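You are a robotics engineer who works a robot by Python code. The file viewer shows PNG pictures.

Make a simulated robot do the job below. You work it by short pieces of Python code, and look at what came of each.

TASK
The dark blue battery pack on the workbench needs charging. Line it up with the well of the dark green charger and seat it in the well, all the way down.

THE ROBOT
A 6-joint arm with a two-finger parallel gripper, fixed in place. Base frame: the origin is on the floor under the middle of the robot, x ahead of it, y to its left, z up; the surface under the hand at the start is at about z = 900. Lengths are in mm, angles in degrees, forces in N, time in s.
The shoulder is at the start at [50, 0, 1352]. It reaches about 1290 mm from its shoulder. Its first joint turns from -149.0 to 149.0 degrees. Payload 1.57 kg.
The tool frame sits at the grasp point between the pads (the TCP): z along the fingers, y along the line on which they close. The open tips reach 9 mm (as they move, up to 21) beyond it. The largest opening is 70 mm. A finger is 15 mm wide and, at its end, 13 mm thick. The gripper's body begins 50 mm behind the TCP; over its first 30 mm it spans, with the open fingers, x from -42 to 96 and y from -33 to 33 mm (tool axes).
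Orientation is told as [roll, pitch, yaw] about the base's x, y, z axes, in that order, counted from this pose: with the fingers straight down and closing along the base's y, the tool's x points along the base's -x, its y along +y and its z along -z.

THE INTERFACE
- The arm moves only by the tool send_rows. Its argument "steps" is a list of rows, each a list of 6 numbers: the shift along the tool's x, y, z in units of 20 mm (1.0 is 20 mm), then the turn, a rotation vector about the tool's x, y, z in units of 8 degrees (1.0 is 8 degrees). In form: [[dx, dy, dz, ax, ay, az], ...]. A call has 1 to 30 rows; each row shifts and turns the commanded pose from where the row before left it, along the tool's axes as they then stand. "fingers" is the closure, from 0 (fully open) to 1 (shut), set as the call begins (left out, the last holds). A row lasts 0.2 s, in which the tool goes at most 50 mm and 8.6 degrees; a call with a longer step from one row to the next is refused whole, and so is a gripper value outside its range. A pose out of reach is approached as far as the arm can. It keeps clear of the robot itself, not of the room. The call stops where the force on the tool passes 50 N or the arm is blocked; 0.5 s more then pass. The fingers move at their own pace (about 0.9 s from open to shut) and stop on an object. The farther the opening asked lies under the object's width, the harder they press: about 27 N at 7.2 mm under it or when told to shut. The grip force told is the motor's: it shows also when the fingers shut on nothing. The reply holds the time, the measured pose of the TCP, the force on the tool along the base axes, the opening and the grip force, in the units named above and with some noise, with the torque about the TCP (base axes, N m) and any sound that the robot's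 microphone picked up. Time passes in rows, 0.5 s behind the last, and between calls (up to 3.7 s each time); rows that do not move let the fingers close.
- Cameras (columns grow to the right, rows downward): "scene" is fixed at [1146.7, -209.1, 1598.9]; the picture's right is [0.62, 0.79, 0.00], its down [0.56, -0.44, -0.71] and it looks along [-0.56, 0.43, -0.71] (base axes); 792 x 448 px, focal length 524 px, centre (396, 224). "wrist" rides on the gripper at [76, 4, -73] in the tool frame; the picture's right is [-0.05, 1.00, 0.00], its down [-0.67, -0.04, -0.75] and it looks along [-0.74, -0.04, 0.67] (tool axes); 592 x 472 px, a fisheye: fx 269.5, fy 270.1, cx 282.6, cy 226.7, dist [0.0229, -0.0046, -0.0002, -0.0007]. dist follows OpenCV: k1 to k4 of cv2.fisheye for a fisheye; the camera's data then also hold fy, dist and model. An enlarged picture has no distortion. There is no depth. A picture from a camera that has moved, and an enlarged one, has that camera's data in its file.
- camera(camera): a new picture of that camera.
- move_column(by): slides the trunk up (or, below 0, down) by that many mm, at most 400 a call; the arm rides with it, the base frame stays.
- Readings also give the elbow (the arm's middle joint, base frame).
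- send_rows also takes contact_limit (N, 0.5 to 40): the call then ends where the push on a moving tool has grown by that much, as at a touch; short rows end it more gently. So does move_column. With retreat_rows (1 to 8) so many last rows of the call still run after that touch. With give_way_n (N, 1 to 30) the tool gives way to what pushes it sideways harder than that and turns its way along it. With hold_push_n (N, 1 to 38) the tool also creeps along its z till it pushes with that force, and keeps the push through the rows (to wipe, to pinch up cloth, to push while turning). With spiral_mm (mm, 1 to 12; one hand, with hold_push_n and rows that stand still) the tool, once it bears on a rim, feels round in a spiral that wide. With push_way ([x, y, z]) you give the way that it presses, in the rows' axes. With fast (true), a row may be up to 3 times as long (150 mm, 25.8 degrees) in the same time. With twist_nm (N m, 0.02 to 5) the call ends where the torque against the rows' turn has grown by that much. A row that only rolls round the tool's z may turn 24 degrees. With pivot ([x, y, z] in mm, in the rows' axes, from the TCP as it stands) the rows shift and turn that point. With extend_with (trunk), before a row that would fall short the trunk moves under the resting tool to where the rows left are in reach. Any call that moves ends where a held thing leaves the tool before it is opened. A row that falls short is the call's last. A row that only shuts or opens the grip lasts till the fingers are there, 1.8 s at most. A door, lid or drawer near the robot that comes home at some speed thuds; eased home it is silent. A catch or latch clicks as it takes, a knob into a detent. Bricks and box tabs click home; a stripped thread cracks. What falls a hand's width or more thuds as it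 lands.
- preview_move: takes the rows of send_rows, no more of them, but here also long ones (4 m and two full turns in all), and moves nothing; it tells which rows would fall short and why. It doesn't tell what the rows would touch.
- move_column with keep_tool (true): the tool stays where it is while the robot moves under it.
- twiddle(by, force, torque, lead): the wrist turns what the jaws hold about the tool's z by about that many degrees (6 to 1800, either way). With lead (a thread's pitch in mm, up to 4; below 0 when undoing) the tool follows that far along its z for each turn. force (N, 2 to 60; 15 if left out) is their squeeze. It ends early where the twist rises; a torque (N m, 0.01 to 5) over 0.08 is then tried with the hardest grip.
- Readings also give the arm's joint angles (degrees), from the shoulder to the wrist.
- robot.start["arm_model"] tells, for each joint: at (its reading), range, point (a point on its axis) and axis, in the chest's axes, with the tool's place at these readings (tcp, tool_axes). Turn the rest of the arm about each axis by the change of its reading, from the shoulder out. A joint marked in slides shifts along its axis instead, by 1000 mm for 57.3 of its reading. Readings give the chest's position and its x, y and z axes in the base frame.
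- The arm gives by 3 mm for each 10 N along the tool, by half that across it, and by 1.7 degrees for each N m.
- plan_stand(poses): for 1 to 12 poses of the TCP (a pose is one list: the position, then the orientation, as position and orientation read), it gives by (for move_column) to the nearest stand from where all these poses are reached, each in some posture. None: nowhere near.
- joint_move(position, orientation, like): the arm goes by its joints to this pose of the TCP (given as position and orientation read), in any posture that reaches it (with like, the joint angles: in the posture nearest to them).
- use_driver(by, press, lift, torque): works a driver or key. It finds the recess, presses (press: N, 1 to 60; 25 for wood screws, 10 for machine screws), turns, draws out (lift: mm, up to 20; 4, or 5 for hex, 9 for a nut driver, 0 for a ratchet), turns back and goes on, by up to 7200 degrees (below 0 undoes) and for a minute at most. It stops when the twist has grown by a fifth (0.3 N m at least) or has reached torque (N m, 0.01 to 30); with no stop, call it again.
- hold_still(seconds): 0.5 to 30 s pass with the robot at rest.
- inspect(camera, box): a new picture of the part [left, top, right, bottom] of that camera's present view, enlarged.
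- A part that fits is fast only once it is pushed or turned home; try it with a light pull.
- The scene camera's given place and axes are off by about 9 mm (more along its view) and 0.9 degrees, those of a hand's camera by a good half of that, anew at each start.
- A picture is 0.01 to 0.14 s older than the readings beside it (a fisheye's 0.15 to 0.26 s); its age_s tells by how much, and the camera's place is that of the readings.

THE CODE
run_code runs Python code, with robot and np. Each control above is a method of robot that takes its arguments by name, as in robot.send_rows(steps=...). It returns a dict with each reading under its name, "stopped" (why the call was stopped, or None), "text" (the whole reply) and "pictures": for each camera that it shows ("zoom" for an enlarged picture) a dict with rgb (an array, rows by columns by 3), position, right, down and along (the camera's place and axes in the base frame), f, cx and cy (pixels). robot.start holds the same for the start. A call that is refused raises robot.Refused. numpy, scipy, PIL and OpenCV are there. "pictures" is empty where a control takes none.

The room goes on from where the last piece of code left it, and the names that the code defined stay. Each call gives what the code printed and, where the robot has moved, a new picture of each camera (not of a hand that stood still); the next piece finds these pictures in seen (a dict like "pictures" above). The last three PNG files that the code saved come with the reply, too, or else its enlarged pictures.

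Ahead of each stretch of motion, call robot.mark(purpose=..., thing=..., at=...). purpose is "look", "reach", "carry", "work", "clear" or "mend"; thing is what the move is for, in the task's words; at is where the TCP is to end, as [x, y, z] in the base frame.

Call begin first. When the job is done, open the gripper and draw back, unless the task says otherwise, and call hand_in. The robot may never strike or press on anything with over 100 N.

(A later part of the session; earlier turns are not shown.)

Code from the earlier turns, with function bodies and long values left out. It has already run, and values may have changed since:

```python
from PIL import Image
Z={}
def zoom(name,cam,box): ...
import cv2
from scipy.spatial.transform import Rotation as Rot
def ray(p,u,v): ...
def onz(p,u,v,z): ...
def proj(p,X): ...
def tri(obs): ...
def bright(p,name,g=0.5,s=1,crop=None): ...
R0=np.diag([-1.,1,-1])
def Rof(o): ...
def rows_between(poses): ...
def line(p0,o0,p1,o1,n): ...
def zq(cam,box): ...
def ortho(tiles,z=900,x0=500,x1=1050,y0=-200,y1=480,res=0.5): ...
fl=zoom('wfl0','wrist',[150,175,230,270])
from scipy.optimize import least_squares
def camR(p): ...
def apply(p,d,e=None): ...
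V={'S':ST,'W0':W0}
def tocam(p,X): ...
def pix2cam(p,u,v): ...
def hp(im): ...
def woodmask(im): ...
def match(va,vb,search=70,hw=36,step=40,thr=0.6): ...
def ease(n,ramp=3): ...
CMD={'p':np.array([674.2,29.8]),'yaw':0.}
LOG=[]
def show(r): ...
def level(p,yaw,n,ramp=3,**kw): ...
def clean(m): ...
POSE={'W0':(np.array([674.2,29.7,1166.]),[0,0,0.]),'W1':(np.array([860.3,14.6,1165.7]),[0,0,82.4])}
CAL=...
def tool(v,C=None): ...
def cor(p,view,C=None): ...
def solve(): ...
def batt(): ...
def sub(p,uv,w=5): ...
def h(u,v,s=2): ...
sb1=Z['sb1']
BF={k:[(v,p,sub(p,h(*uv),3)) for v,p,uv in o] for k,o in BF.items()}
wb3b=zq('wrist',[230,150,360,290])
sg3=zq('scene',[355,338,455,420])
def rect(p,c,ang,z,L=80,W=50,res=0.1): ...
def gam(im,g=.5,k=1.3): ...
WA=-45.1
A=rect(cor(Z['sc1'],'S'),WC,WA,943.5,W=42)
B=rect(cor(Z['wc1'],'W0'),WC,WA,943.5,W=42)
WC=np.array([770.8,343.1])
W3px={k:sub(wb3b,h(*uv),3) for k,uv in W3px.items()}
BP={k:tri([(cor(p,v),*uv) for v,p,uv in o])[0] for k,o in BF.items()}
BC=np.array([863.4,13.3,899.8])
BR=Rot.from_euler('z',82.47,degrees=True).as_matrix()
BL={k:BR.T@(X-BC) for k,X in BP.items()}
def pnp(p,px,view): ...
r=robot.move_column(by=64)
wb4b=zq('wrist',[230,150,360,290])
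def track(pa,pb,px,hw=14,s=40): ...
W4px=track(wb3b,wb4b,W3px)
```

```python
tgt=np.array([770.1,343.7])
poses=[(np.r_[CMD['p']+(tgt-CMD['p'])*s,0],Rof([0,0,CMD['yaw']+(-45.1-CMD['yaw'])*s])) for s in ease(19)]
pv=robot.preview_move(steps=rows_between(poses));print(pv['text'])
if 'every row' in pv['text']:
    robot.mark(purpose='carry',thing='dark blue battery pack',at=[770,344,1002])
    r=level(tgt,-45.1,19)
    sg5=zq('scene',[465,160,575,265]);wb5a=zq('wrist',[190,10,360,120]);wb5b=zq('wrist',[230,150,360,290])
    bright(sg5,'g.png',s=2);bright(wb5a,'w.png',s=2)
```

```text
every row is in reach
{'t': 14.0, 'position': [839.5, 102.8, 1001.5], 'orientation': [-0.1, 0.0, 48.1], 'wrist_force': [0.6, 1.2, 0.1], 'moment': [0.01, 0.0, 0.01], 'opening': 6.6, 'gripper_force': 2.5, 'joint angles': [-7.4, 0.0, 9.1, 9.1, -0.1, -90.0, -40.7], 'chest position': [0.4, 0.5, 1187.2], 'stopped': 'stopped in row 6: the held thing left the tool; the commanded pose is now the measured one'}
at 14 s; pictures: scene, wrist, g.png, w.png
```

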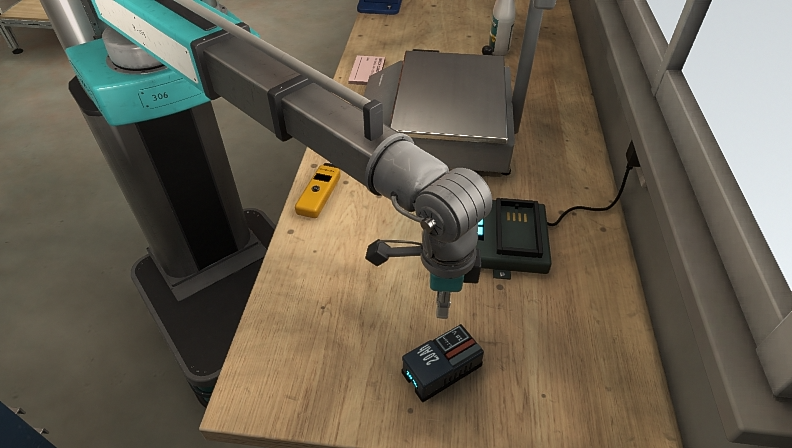

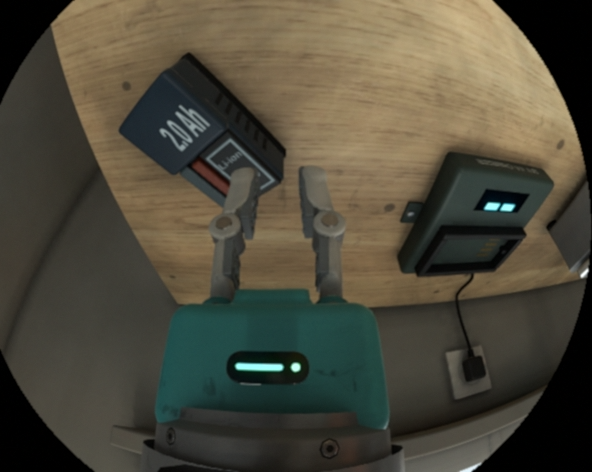

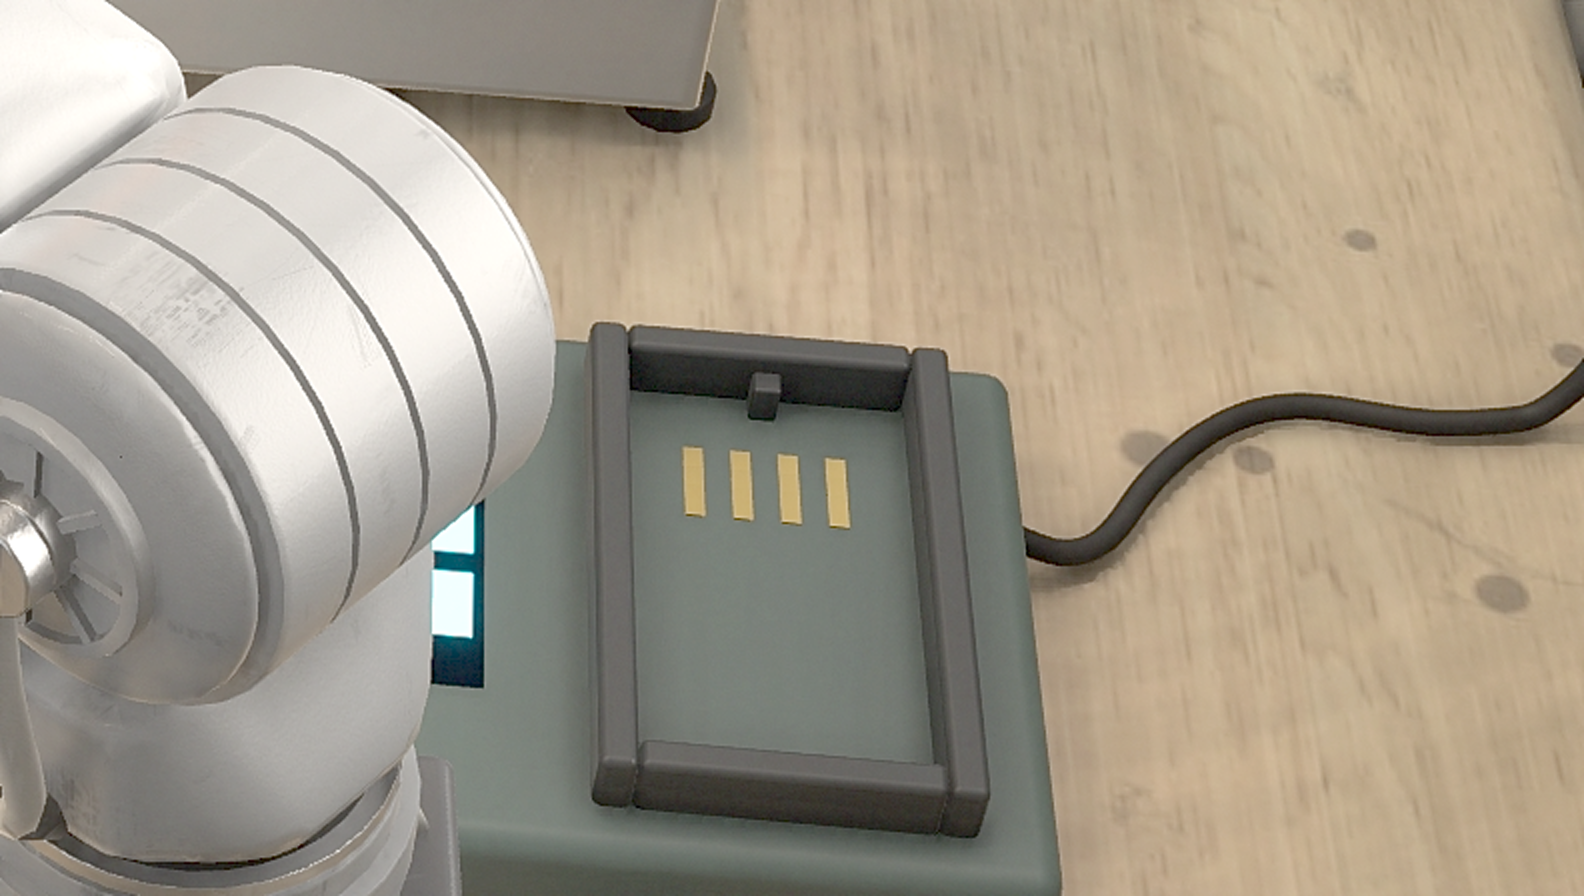

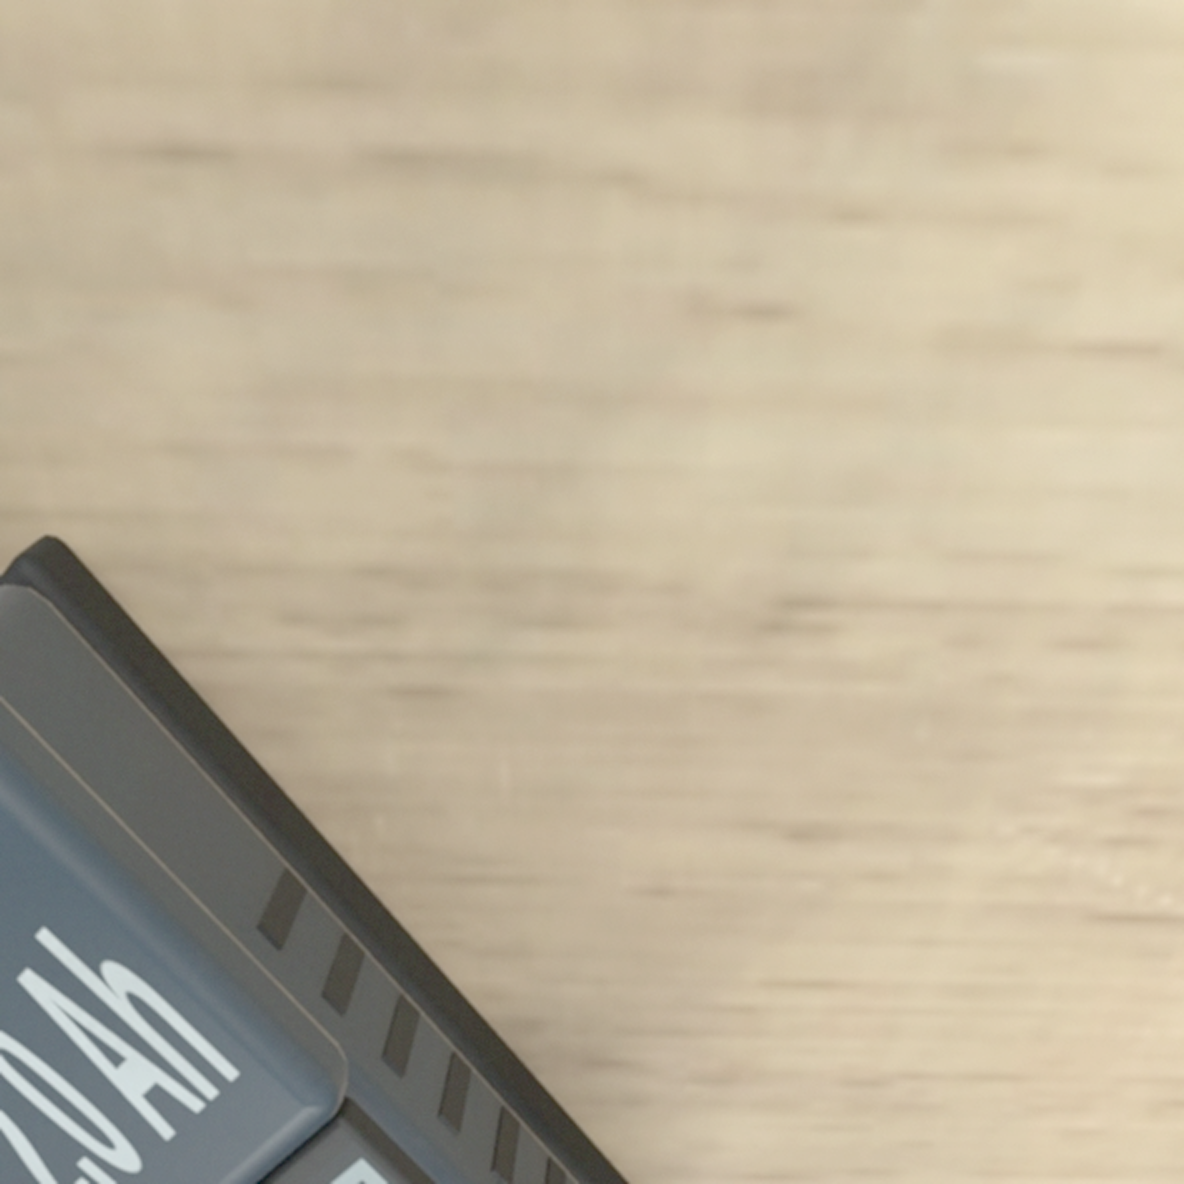

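```python
print(LOG[-1]['text'])
sb6=zq('scene',[392,322,492,404]);bright(sb6,'g.png',s=2)
wb6=zq('wrist',[110,45,295,215]);bright(wb6,'w.png',s=2)
# side elevation of the pack from two earlier views, on the plane y=+-27
def side(p,y,res=0.1):
    X,Zz=np.meshgrid(np.arange(-60,60,res),np.arange(55,-5,-res))
    P=BC+np.stack([X,np.full_like(X,y),Zz],-1)@BR.T
    uv=proj(p,P.reshape(-1,3)).reshape(X.shape+(2,)).astype(np.float32)
    return cv2.remap(p['rgb'],uv[...,0],uv[...,1],cv2.INTER_CUBIC)
def end(p,x,res=0.1):
    Y,Zz=np.meshgrid(np.arange(-60,60,res),np.arange(55,-5,-res))
    P=BC+np.stack([np.full_like(Y,x),Y,Zz],-1)@BR.T
    uv=proj(p,P.reshape(-1,3)).reshape(Y.shape+(2,)).astype(np.float32)
    return cv2.remap(p['rgb'],uv[...,0],uv[...,1],cv2.INTER_CUBIC)
Image.fromarray(gam(np.vstack([side(cor(sb1,'S'),-27.5),side(cor(sg3,'S'),-27.5),side(cor(Z['wb0'],'W0'),27.5)]))).save('side.png')
```

```text
t: 14.0
position: [839.5, 102.8, 1001.5]
orientation: [-0.1, 0.0, 48.1]
wrist_force: [0.6, 1.2, 0.1]
moment: [0.01, 0.0, 0.01]
opening: 6.6
gripper_force: 2.5
joint angles: [-7.4, 0.0, 9.1, 9.1, -0.1, -90.0, -40.7]
elbow: [738.4, 89.1, 1187.2]
joints allow a turn about the tool's z of: [210.0, -130.0]
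trunk travel left (down, up): [-683.0, 287.0]
chest position: [0.4, 0.5, 1187.2]
chest axes: [[1.0, -0.0001, -0.0001], [0.0001, 1.0, -0.0002], [0.0001, 0.0002, 1.0]]
stopped in row 6: the held thing left the tool; the commanded pose is now the measured one
at 14 s; pictures: g.png, w.png, side.png
```

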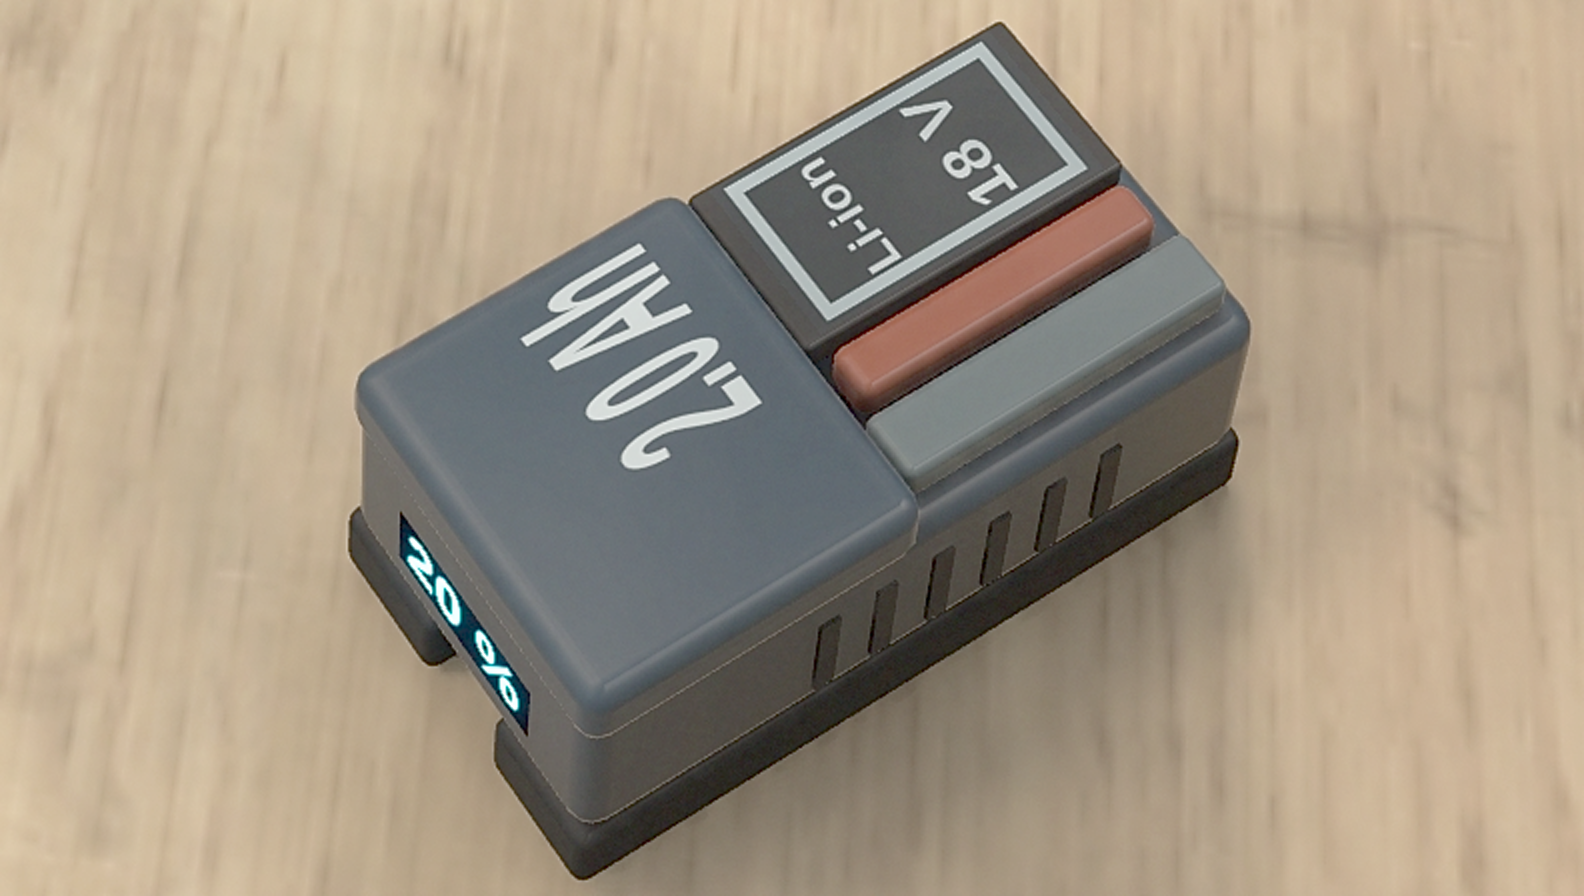

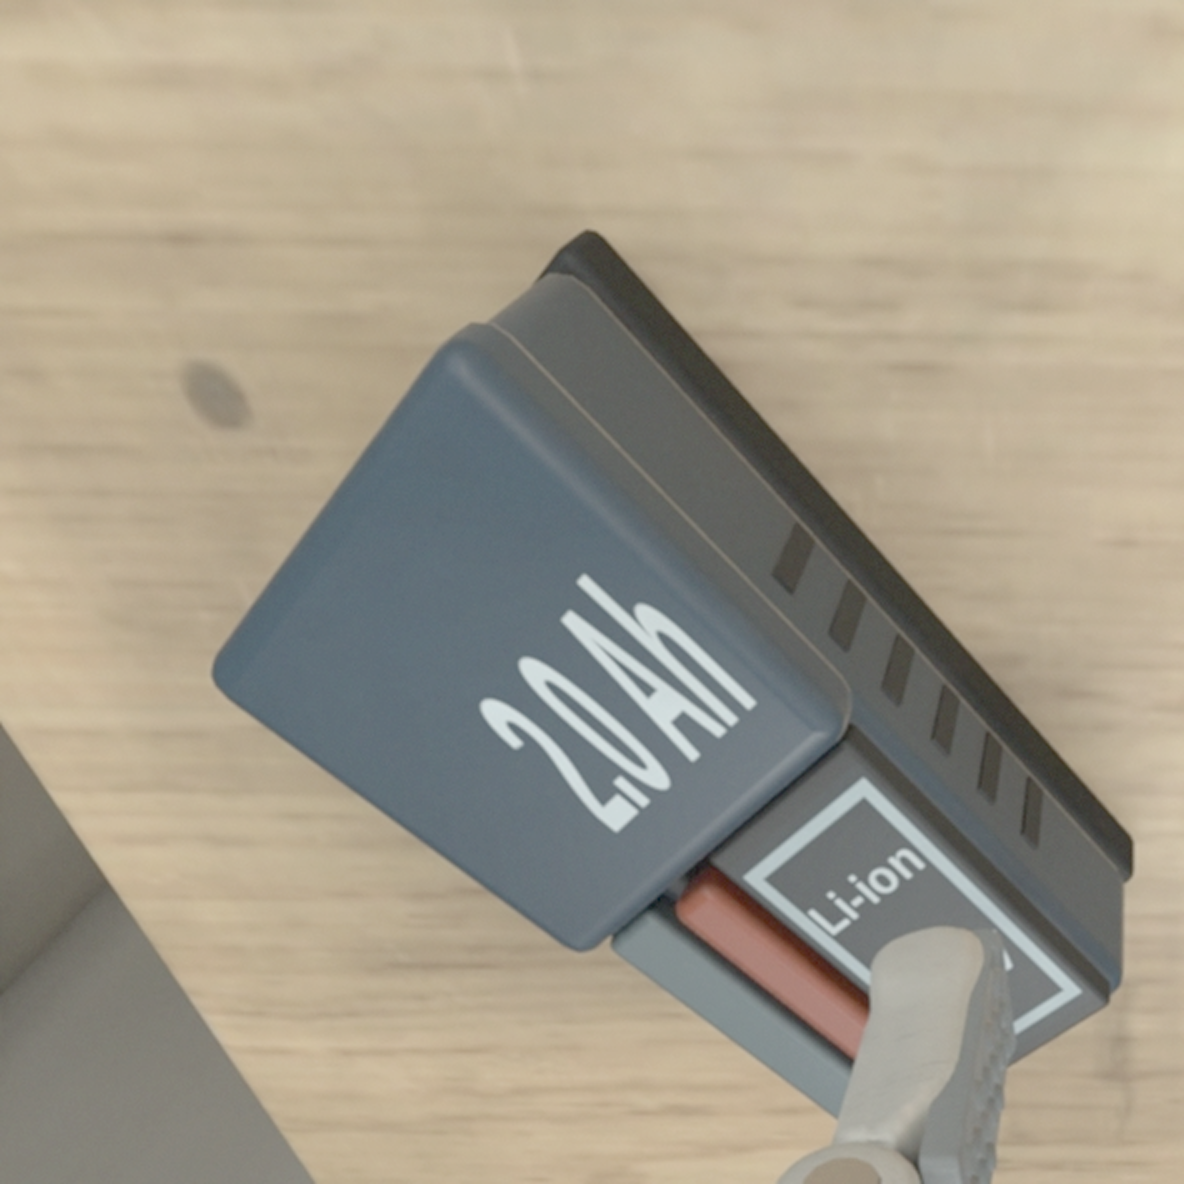

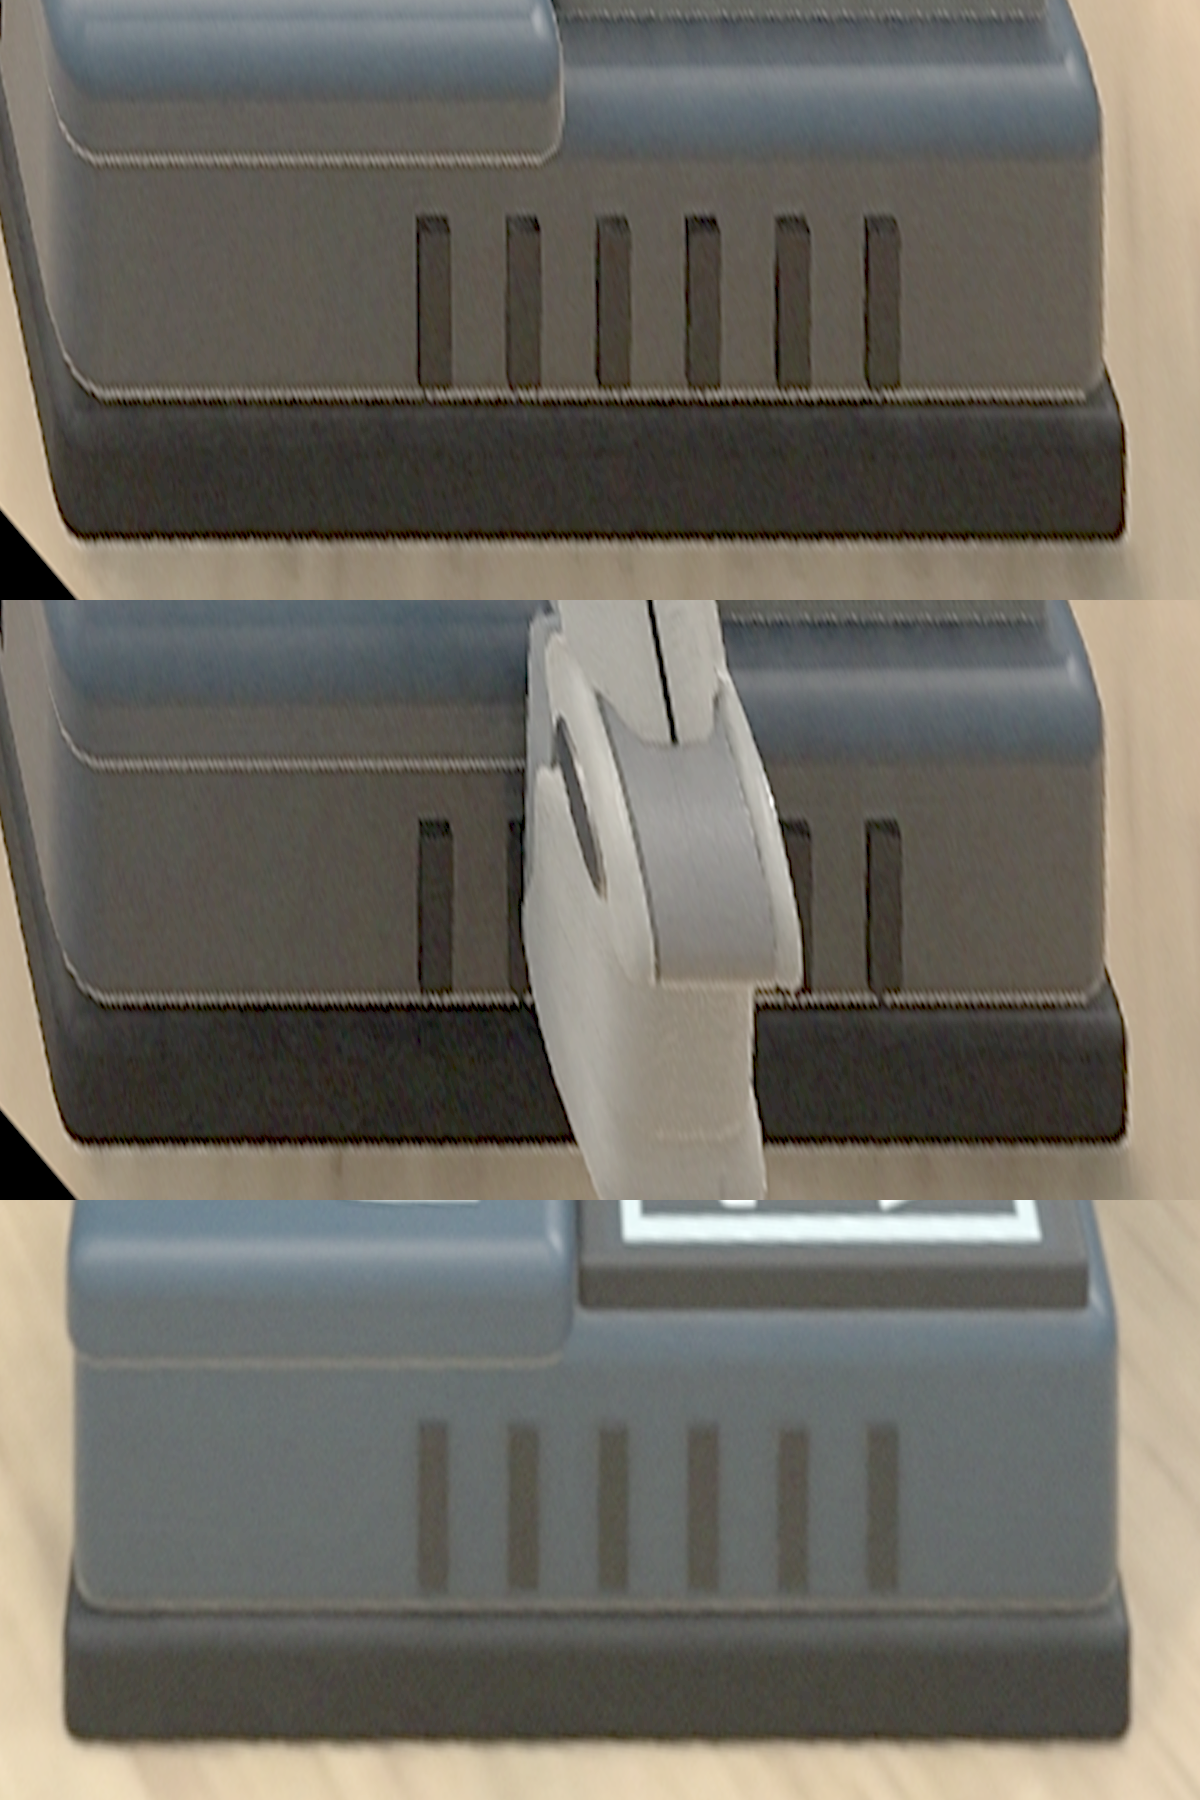

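```python
S6={'L1':(981,42),'L2':(1087,168),'L3':(829,320),'L4':(724,190),'two':(762,405),'hfoot':(638,243),'htop':(521,340),'d1':(400,511),'d2':(530,699)}
S6={k:sub(sb6,h(*uv),3) for k,uv in S6.items()}
def flat(c,px,x0,z=899.8):
    def f(x):
        Rb=Rot.from_euler('z',x[2],degrees=True).as_matrix()
        return np.concatenate([proj(c,np.r_[x[:2],z]+Rb@BL[k])[0]-uv for k,uv in px.items()])
    s=least_squares(f,x0);print('pack',s.x,'rms',np.sqrt(np.mean(s.fun**2)));return s.x
B6=flat(cor(sb6,'S'),S6,[890,55,87])
def locate(v,r,boxes,refs=('S','W0','W1')):
    POSE[v]=(np.array(r['position'],float),[0,0,r['orientation'][2]]);CAL['e'][v]=np.zeros(6)
    V[v]=[zq('wrist',b) for b in boxes]
    for search in (20,8):
        ms={a:match(a,v,search=search,hw=28,step=30) for a in refs}
        ms={a:clean(m) for a,m in ms.items() if len(m)>12}
        def f(e):
            C=dict(CAL);C['e']=dict(CAL['e']);C['e'][v]=e;out=[e/np.array([3,3,2,.6,.6,.6])]
            for a,m in ms.items():
                Ps=[]
                for w_,d in ((a,m[:,:3]),(v,m[:,3:6])):
                    c=cor(V[w_][0],w_,C);w=d@camR(c).T;Ps.append(c['position']+w*((C['z']-c['position'][2])/w[:,2])[:,None])
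                out.append(((Ps[0]-Ps[1])[:,:2]/0.3).ravel())
            return np.concatenate(out)
        s=least_squares(f,CAL['e'][v],loss='soft_l1');CAL['e'][v]=s.x
    t,R=tool(v);o=Rot.from_matrix(R@R0).as_euler('xyz',degrees=True);print('tool',t,o,'rms',0.3*np.sqrt(np.mean(s.fun**2)));return t,R,o
t6,R6,o6=locate('W6',LOG[-1],[[x,y,x+90,y+90] for x,y in [(200,10),(280,10),(360,10),(440,50),(280,80),(360,80),(330,150),(70,60),(110,170),(120,0)]])
W6={'L1':(1081,994),'L3':(744,877),'L4':(863,777),'two':(617,834),'hfoot':(757,706),'htop':(586,573)}
W6={k:sub(wb6,h(*uv),3) for k,uv in W6.items()}
B6w=flat(cor(wb6,'W6'),W6,B6)
```

```text
pack [879.79  71.55  84.25] rms 0.7604591193727432
S W6 110 [1.91 1.52] [1.07 0.97]
W0 W6 117 [1.87 1.52] [1.06 0.94]
W1 W6 116 [1.88 1.49] [1.08 0.93]
S W6 103 [0.   0.01] [0.23 0.23]
W0 W6 113 [-0.    0.02] [0.44 0.42]
W1 W6 116 [ 0.01 -0.01] [0.45 0.44]
tool [ 838.24  101.02 1002.4 ] [ 0.06  0.08 48.39] rms 0.12182359242050625
pack [879.67  71.48  83.96] rms 0.2611740078288528
at 14 s; pictures: 146_zoom.png, 147_zoom.png, 148_zoom.png
```

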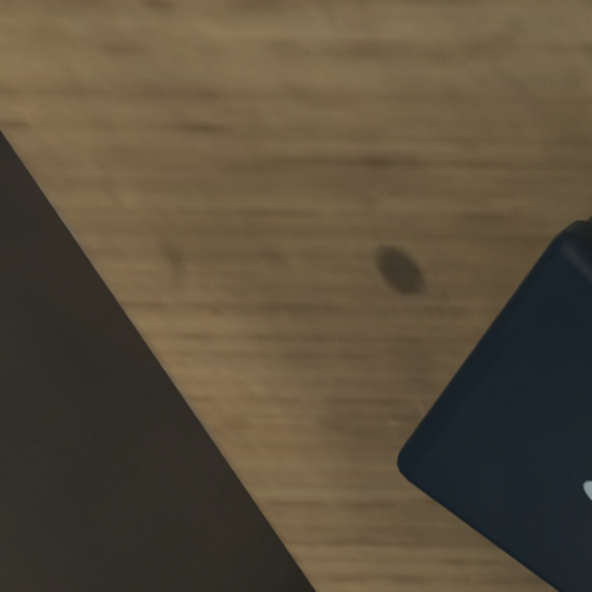

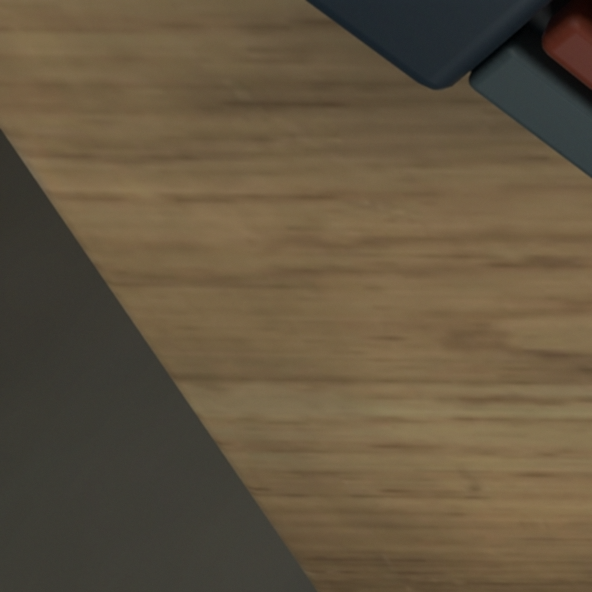

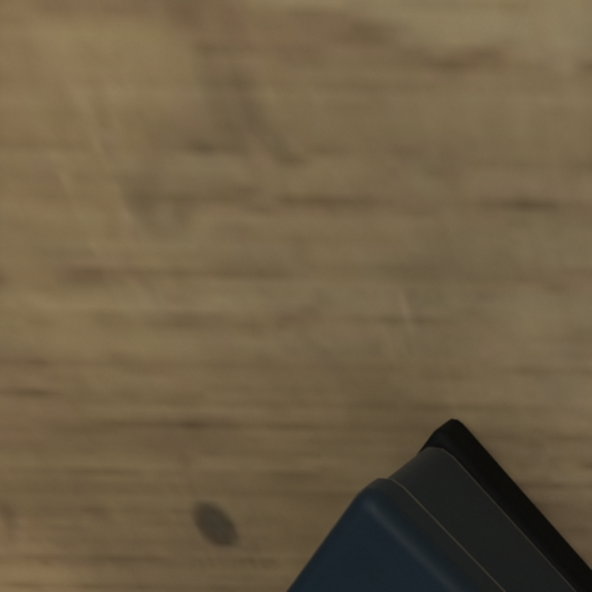

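```python
CMD['p']=t6[:2].copy();CMD['yaw']=48.35
robot.mark(purpose='mend',thing='dark blue battery pack',at=[880,77,935])
r=level([880.3,77.0],84.1,7,ramp=2,fingers=0)
boxes=[[x,y,x+90,y+90] for x in (110,330,400) for y in (10,80,150)]
t7,R7,o7=locate('W7',r,boxes)
g=zq('scene',[392,310,492,404]);bright(g,'g.png',s=1.5)
```

```text
{'t': 15.9, 'position': [881.9, 78.1, 1001.1], 'orientation': [0.2, 0.0, 83.9], 'wrist_force': [0.3, 0.9, 0.0], 'moment': [-0.02, -0.04, 0.03], 'opening': 69.4, 'gripper_force': 0.1, 'joint angles': [-5.4, 0.0, 10.2, 10.2, 0.0, -90.2, -78.5], 'chest position': [0.5, 0.3, 1187.2], 'stopped': None}
S W7 110 [ 2.92 -0.48] [0.98 1.05]
W0 W7 127 [ 2.79 -0.44] [1.05 1.13]
W1 W7 127 [ 2.86 -0.42] [0.99 1.1 ]
S W7 109 [0.01 0.01] [0.36 0.35]
W0 W7 126 [-0.01 -0.02] [0.35 0.32]
W1 W7 126 [ 0.01 -0.01] [0.33 0.31]
tool [ 880.36   77.34 1002.36] [ 0.19  0.05 83.74] rms 0.13950096039027257
at 16 s; pictures: scene, wrist, g.png
```

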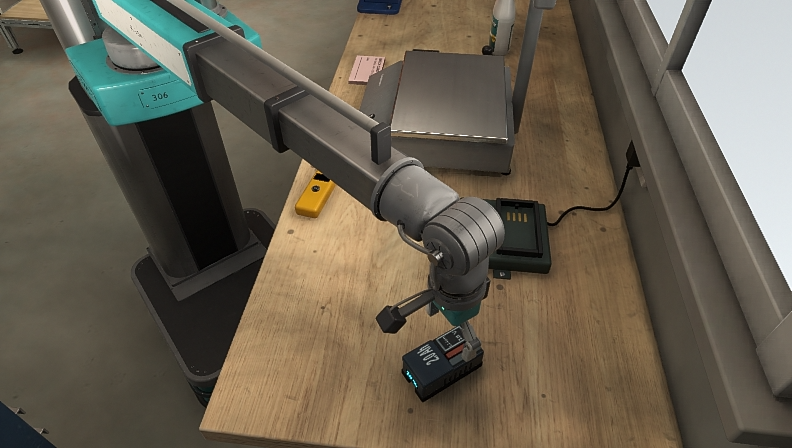

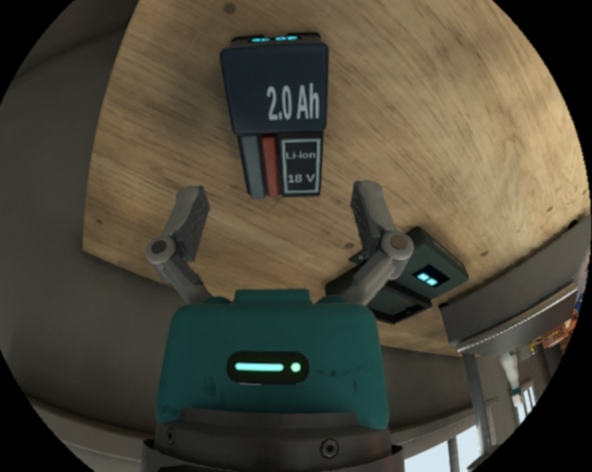

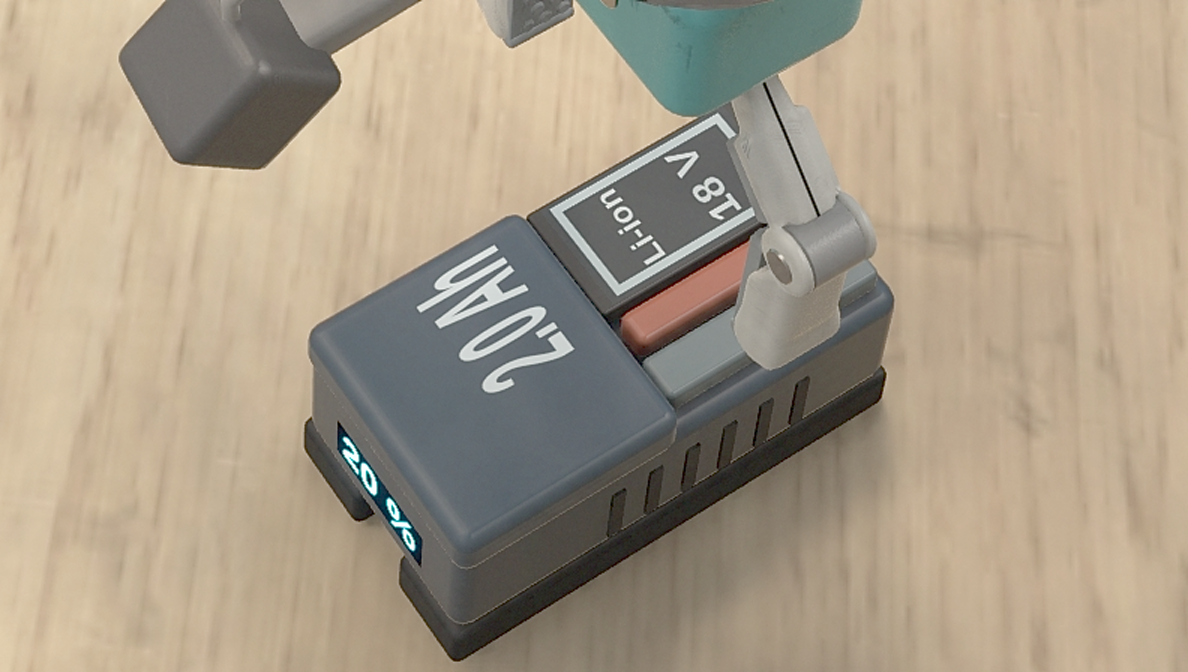

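```python
robot.mark(purpose='mend',thing='dark blue battery pack',at=[880,77,935])
r=robot.move_column(by=-67.5,contact_limit=8);show(r)
if not r['stopped']:
    r=robot.send_rows(steps=[[0]*6],fingers=1);show(r)
wb8b=zq('wrist',[230,150,360,290]);sg8=zq('scene',[392,322,492,404]);wl=zq('wrist',[165,160,275,300])
bright(wb8b,'w.png',s=2);bright(sg8,'g.png',s=2);bright(wl,'wl.png',s=1.3)
```

```text
{'t': 20.5, 'position': [880.2, 78.1, 935.0], 'orientation': [0.2, 0.1, 83.7], 'wrist_force': [0.5, 0.4, -0.3], 'moment': [0.02, -0.02, 0.0], 'opening': 69.4, 'gripper_force': 0.0, 'joint angles': [-5.4, 0.0, 10.2, 10.2, 0.0, -90.2, -78.5], 'chest position': [0.4, -0.1, 1121.3], 'stopped': None}
{'t': 21.7, 'position': [881.1, 77.0, 933.6], 'orientation': [0.3, 0.0, 83.7], 'wrist_force': [-0.7, -0.2, 1.1], 'moment': [0.03, 0.0, 0.01], 'opening': 54.9, 'gripper_force': 26.5, 'joint angles': [-5.4, 0.0, 10.2, 10.2, 0.1, -90.2, -78.5], 'chest position': [0.7, 0.0, 1120.6], 'stopped': None}
at 22 s; pictures: scene, wrist, w.png, g.png, wl.png
```

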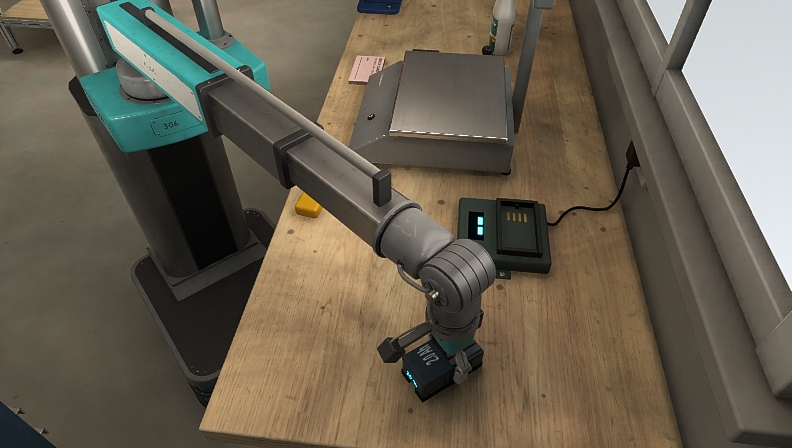

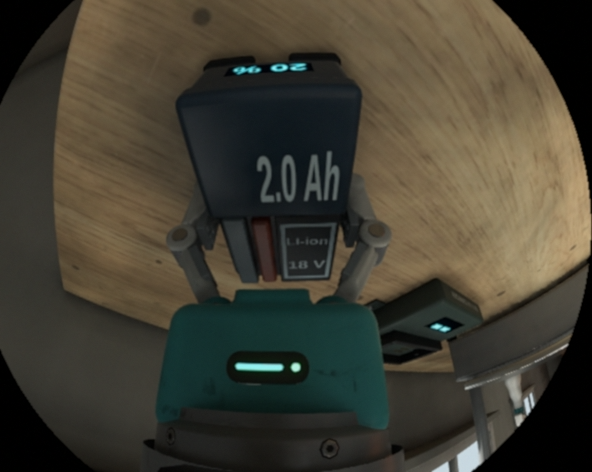

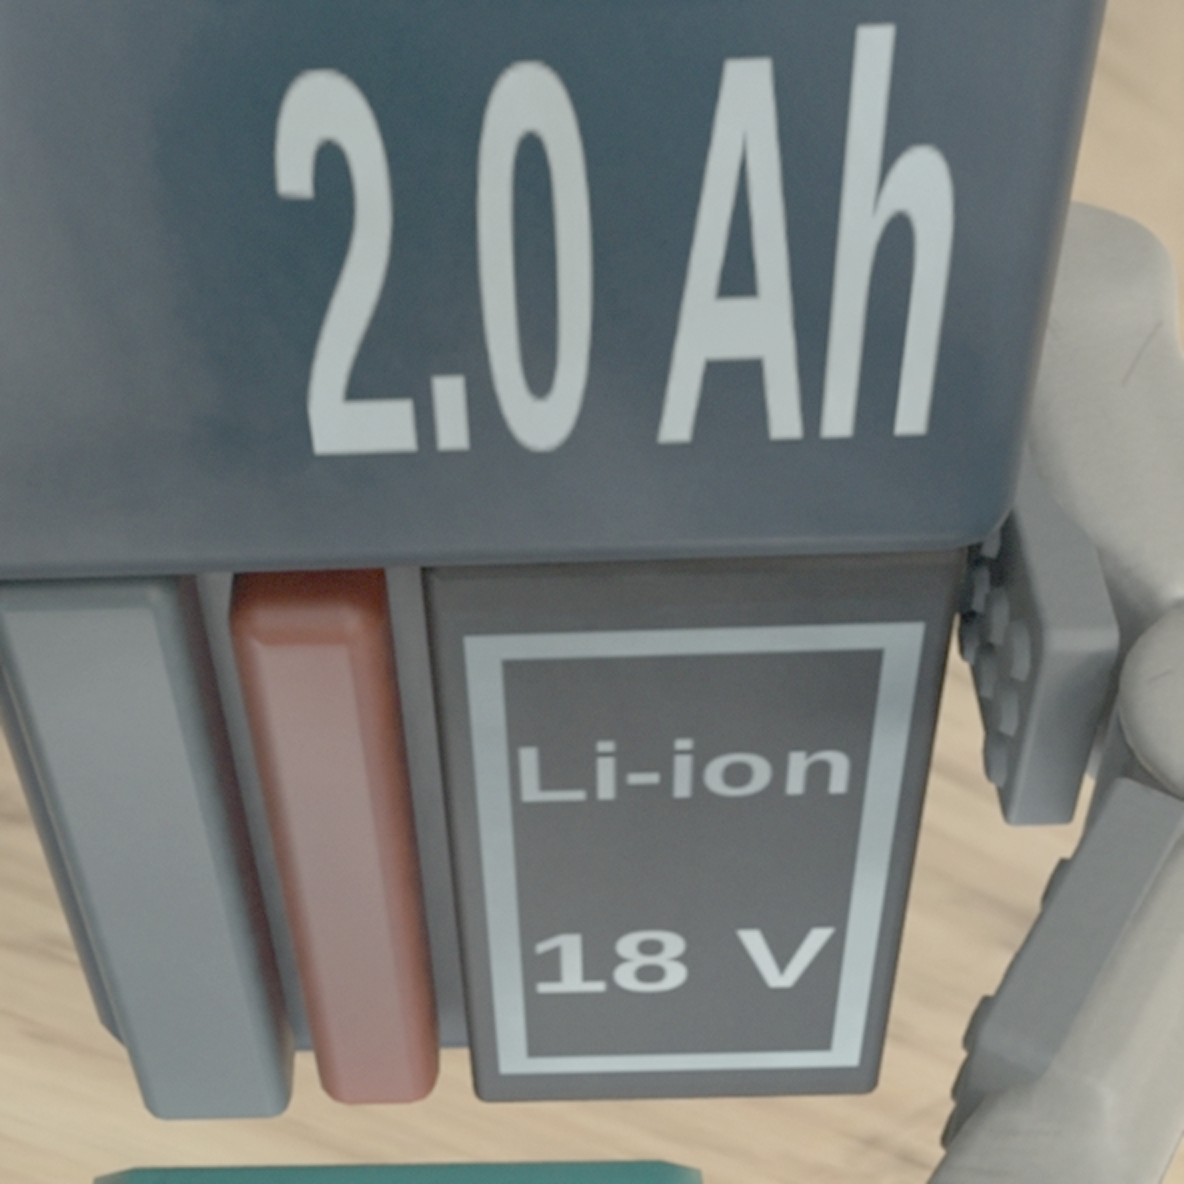

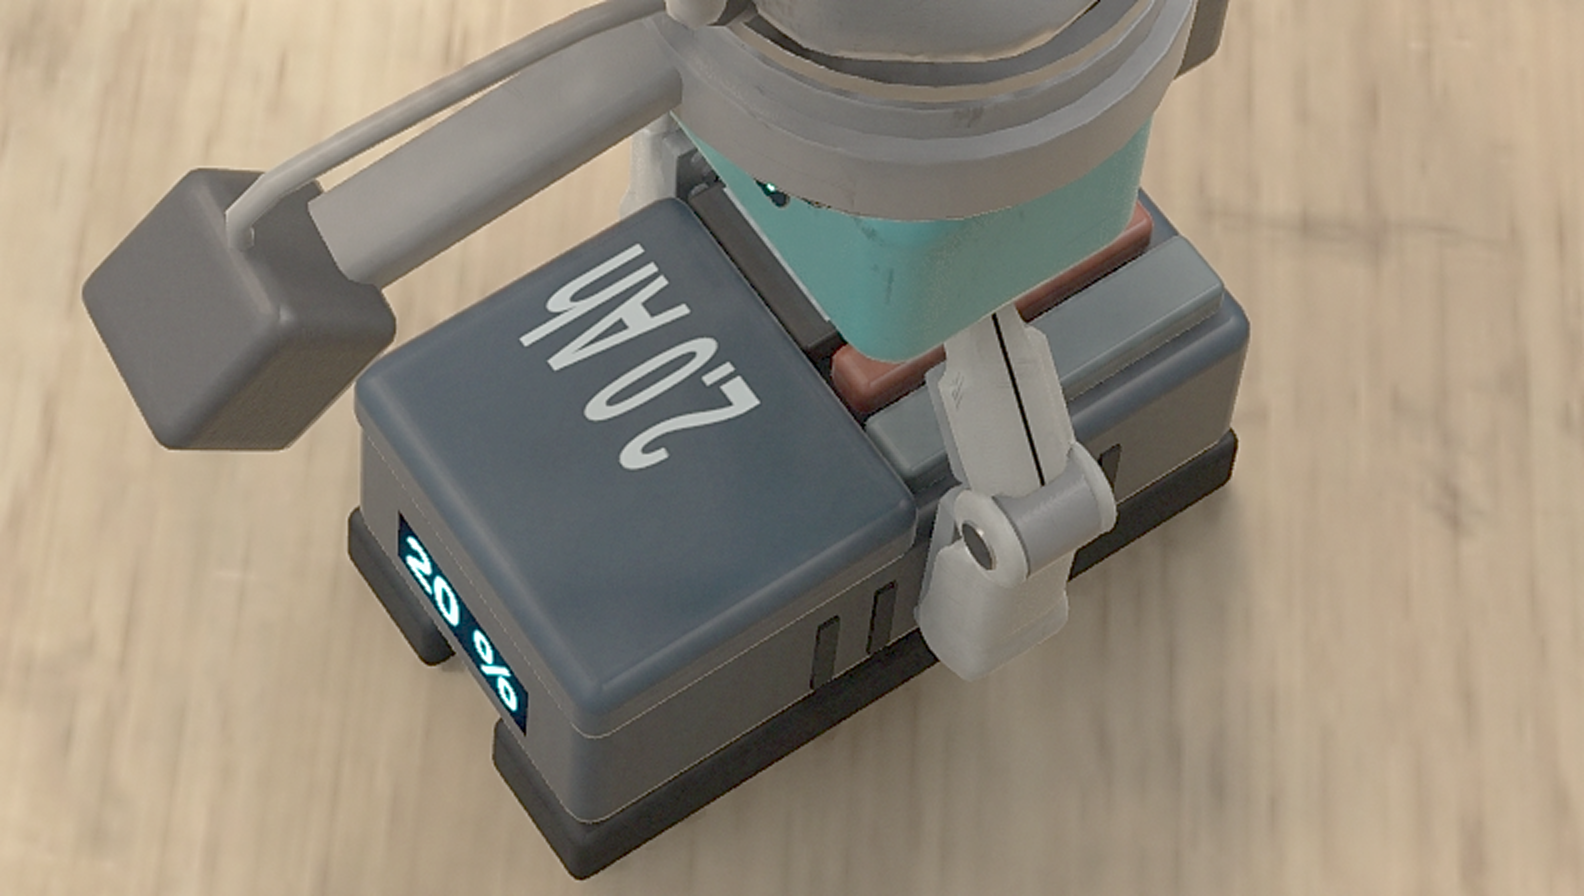

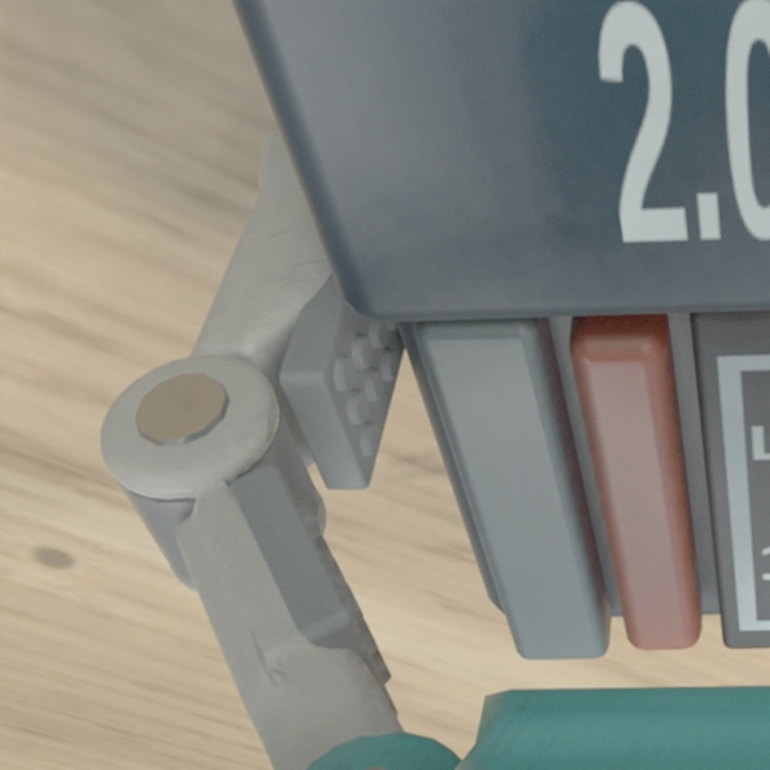

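```python
def intool(p,uv,x):
    t,R=tool('W3');o,d=ray(cor(p,'W3'),*uv);o=R.T@(o-t);d=R.T@d;return o+d*(x-o[0])/d[0]
print('knuckle open/now',intool(fl,(152/1.5,672/1.5),8.5),intool(wl,(181/1.3,409/1.3),8.5),'pad top open',intool(fl,(408/1.5,620/1.5),7.4))
W8px={'L1':(859,1066),'L2':(500,1074),'L3':(463,635),'L4':(924,622),'two':(315,455),'hfoot':(925,434),'htop':(895,24)}
W8px={k:sub(wb8b,h(*uv),3) for k,uv in W8px.items()}
H2=pnp(wb8b,W8px,'W3')
robot.mark(purpose='carry',thing='dark blue battery pack',at=[775,339,996])
r=robot.move_column(by=61);show(r)
wb9b=zq('wrist',[230,150,360,290]);H3=pnp(wb9b,track(wb8b,wb9b,W8px,hw=10),'W3')
```

```text
knuckle open/now [  8.5  -45.82 -27.02] [  8.5  -38.26 -20.95] pad top open [  7.4  -36.11 -23.64]
pack in hand [ -5.29  -0.04 -35.17  -0.01  -0.14   0.09] rms 0.4574457021719015
{'t': 23.0, 'position': [881.4, 78.3, 995.0], 'orientation': [0.3, 0.0, 83.7], 'wrist_force': [-0.6, 0.2, -3.4], 'moment': [0.02, 0.02, -0.01], 'opening': 54.9, 'gripper_force': 27.1, 'joint angles': [-5.4, 0.0, 10.2, 10.2, 0.0, -90.2, -78.5], 'chest position': [0.5, 0.6, 1181.9], 'stopped': None}
pack in hand [ -5.26  -0.02 -35.2    0.01  -0.16   0.09] rms 0.4619240169307193
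at 23 s; pictures: scene, wrist, 168_zoom.png
```

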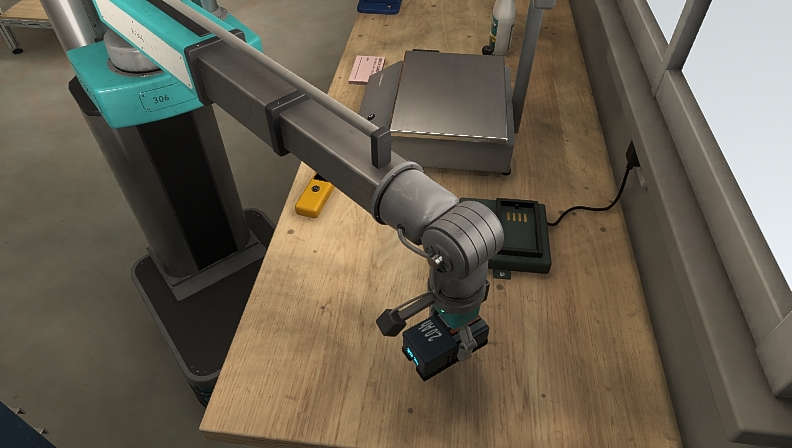

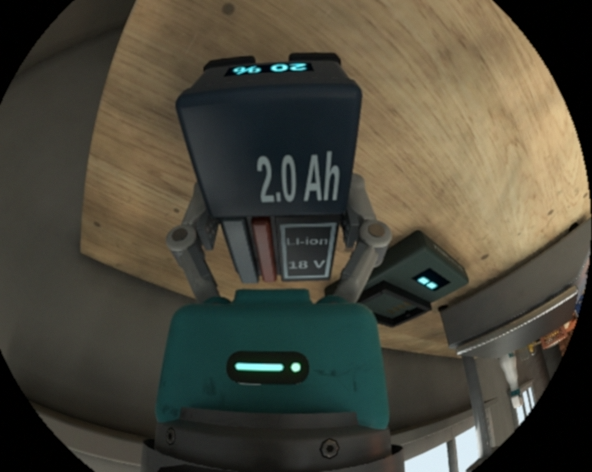

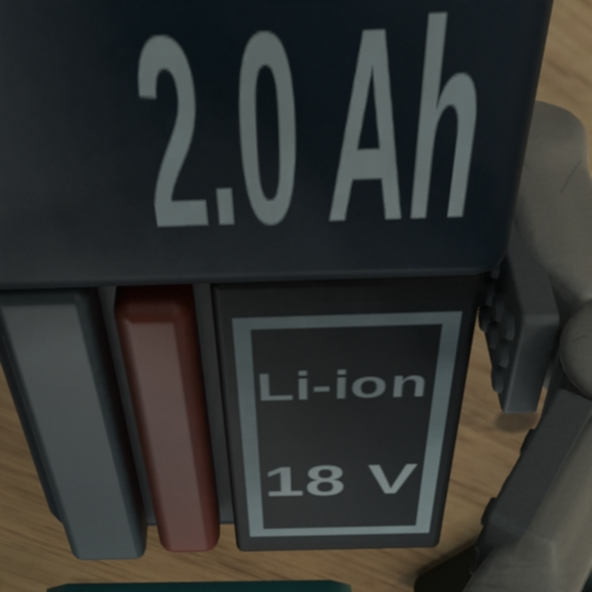

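```python
robot.mark(purpose='carry',thing='dark blue battery pack',at=[775,339,996])
r=level([774.5,339.4],-45.15,30,ramp=6,fingers=1)
sg10=zq('scene',[465,160,575,265]);wb10a=zq('wrist',[190,10,360,120]);wb10b=zq('wrist',[230,150,360,290])
bright(sg10,'g.png',s=2);bright(wb10a,'w.png',s=2)
if not r['stopped']: H4=pnp(wb10b,track(wb8b,wb10b,W8px,hw=10),'W3')
```

```text
{'t': 29.3, 'position': [776.5, 341.5, 996.1], 'orientation': [-0.3, -0.3, -45.5], 'wrist_force': [0.6, 0.1, -3.4], 'moment': [-0.02, -0.02, 0.01], 'opening': 54.9, 'gripper_force': 26.5, 'joint angles': [-25.3, 0.0, 9.3, 9.3, -0.4, -90.2, 70.8], 'chest position': [0.1, -0.9, 1181.5], 'stopped': None}
pack in hand [ -5.22  -0.05 -35.2   -0.02  -0.17   0.08] rms 0.4665854990838585
at 29 s; pictures: scene, wrist, g.png, w.png
```

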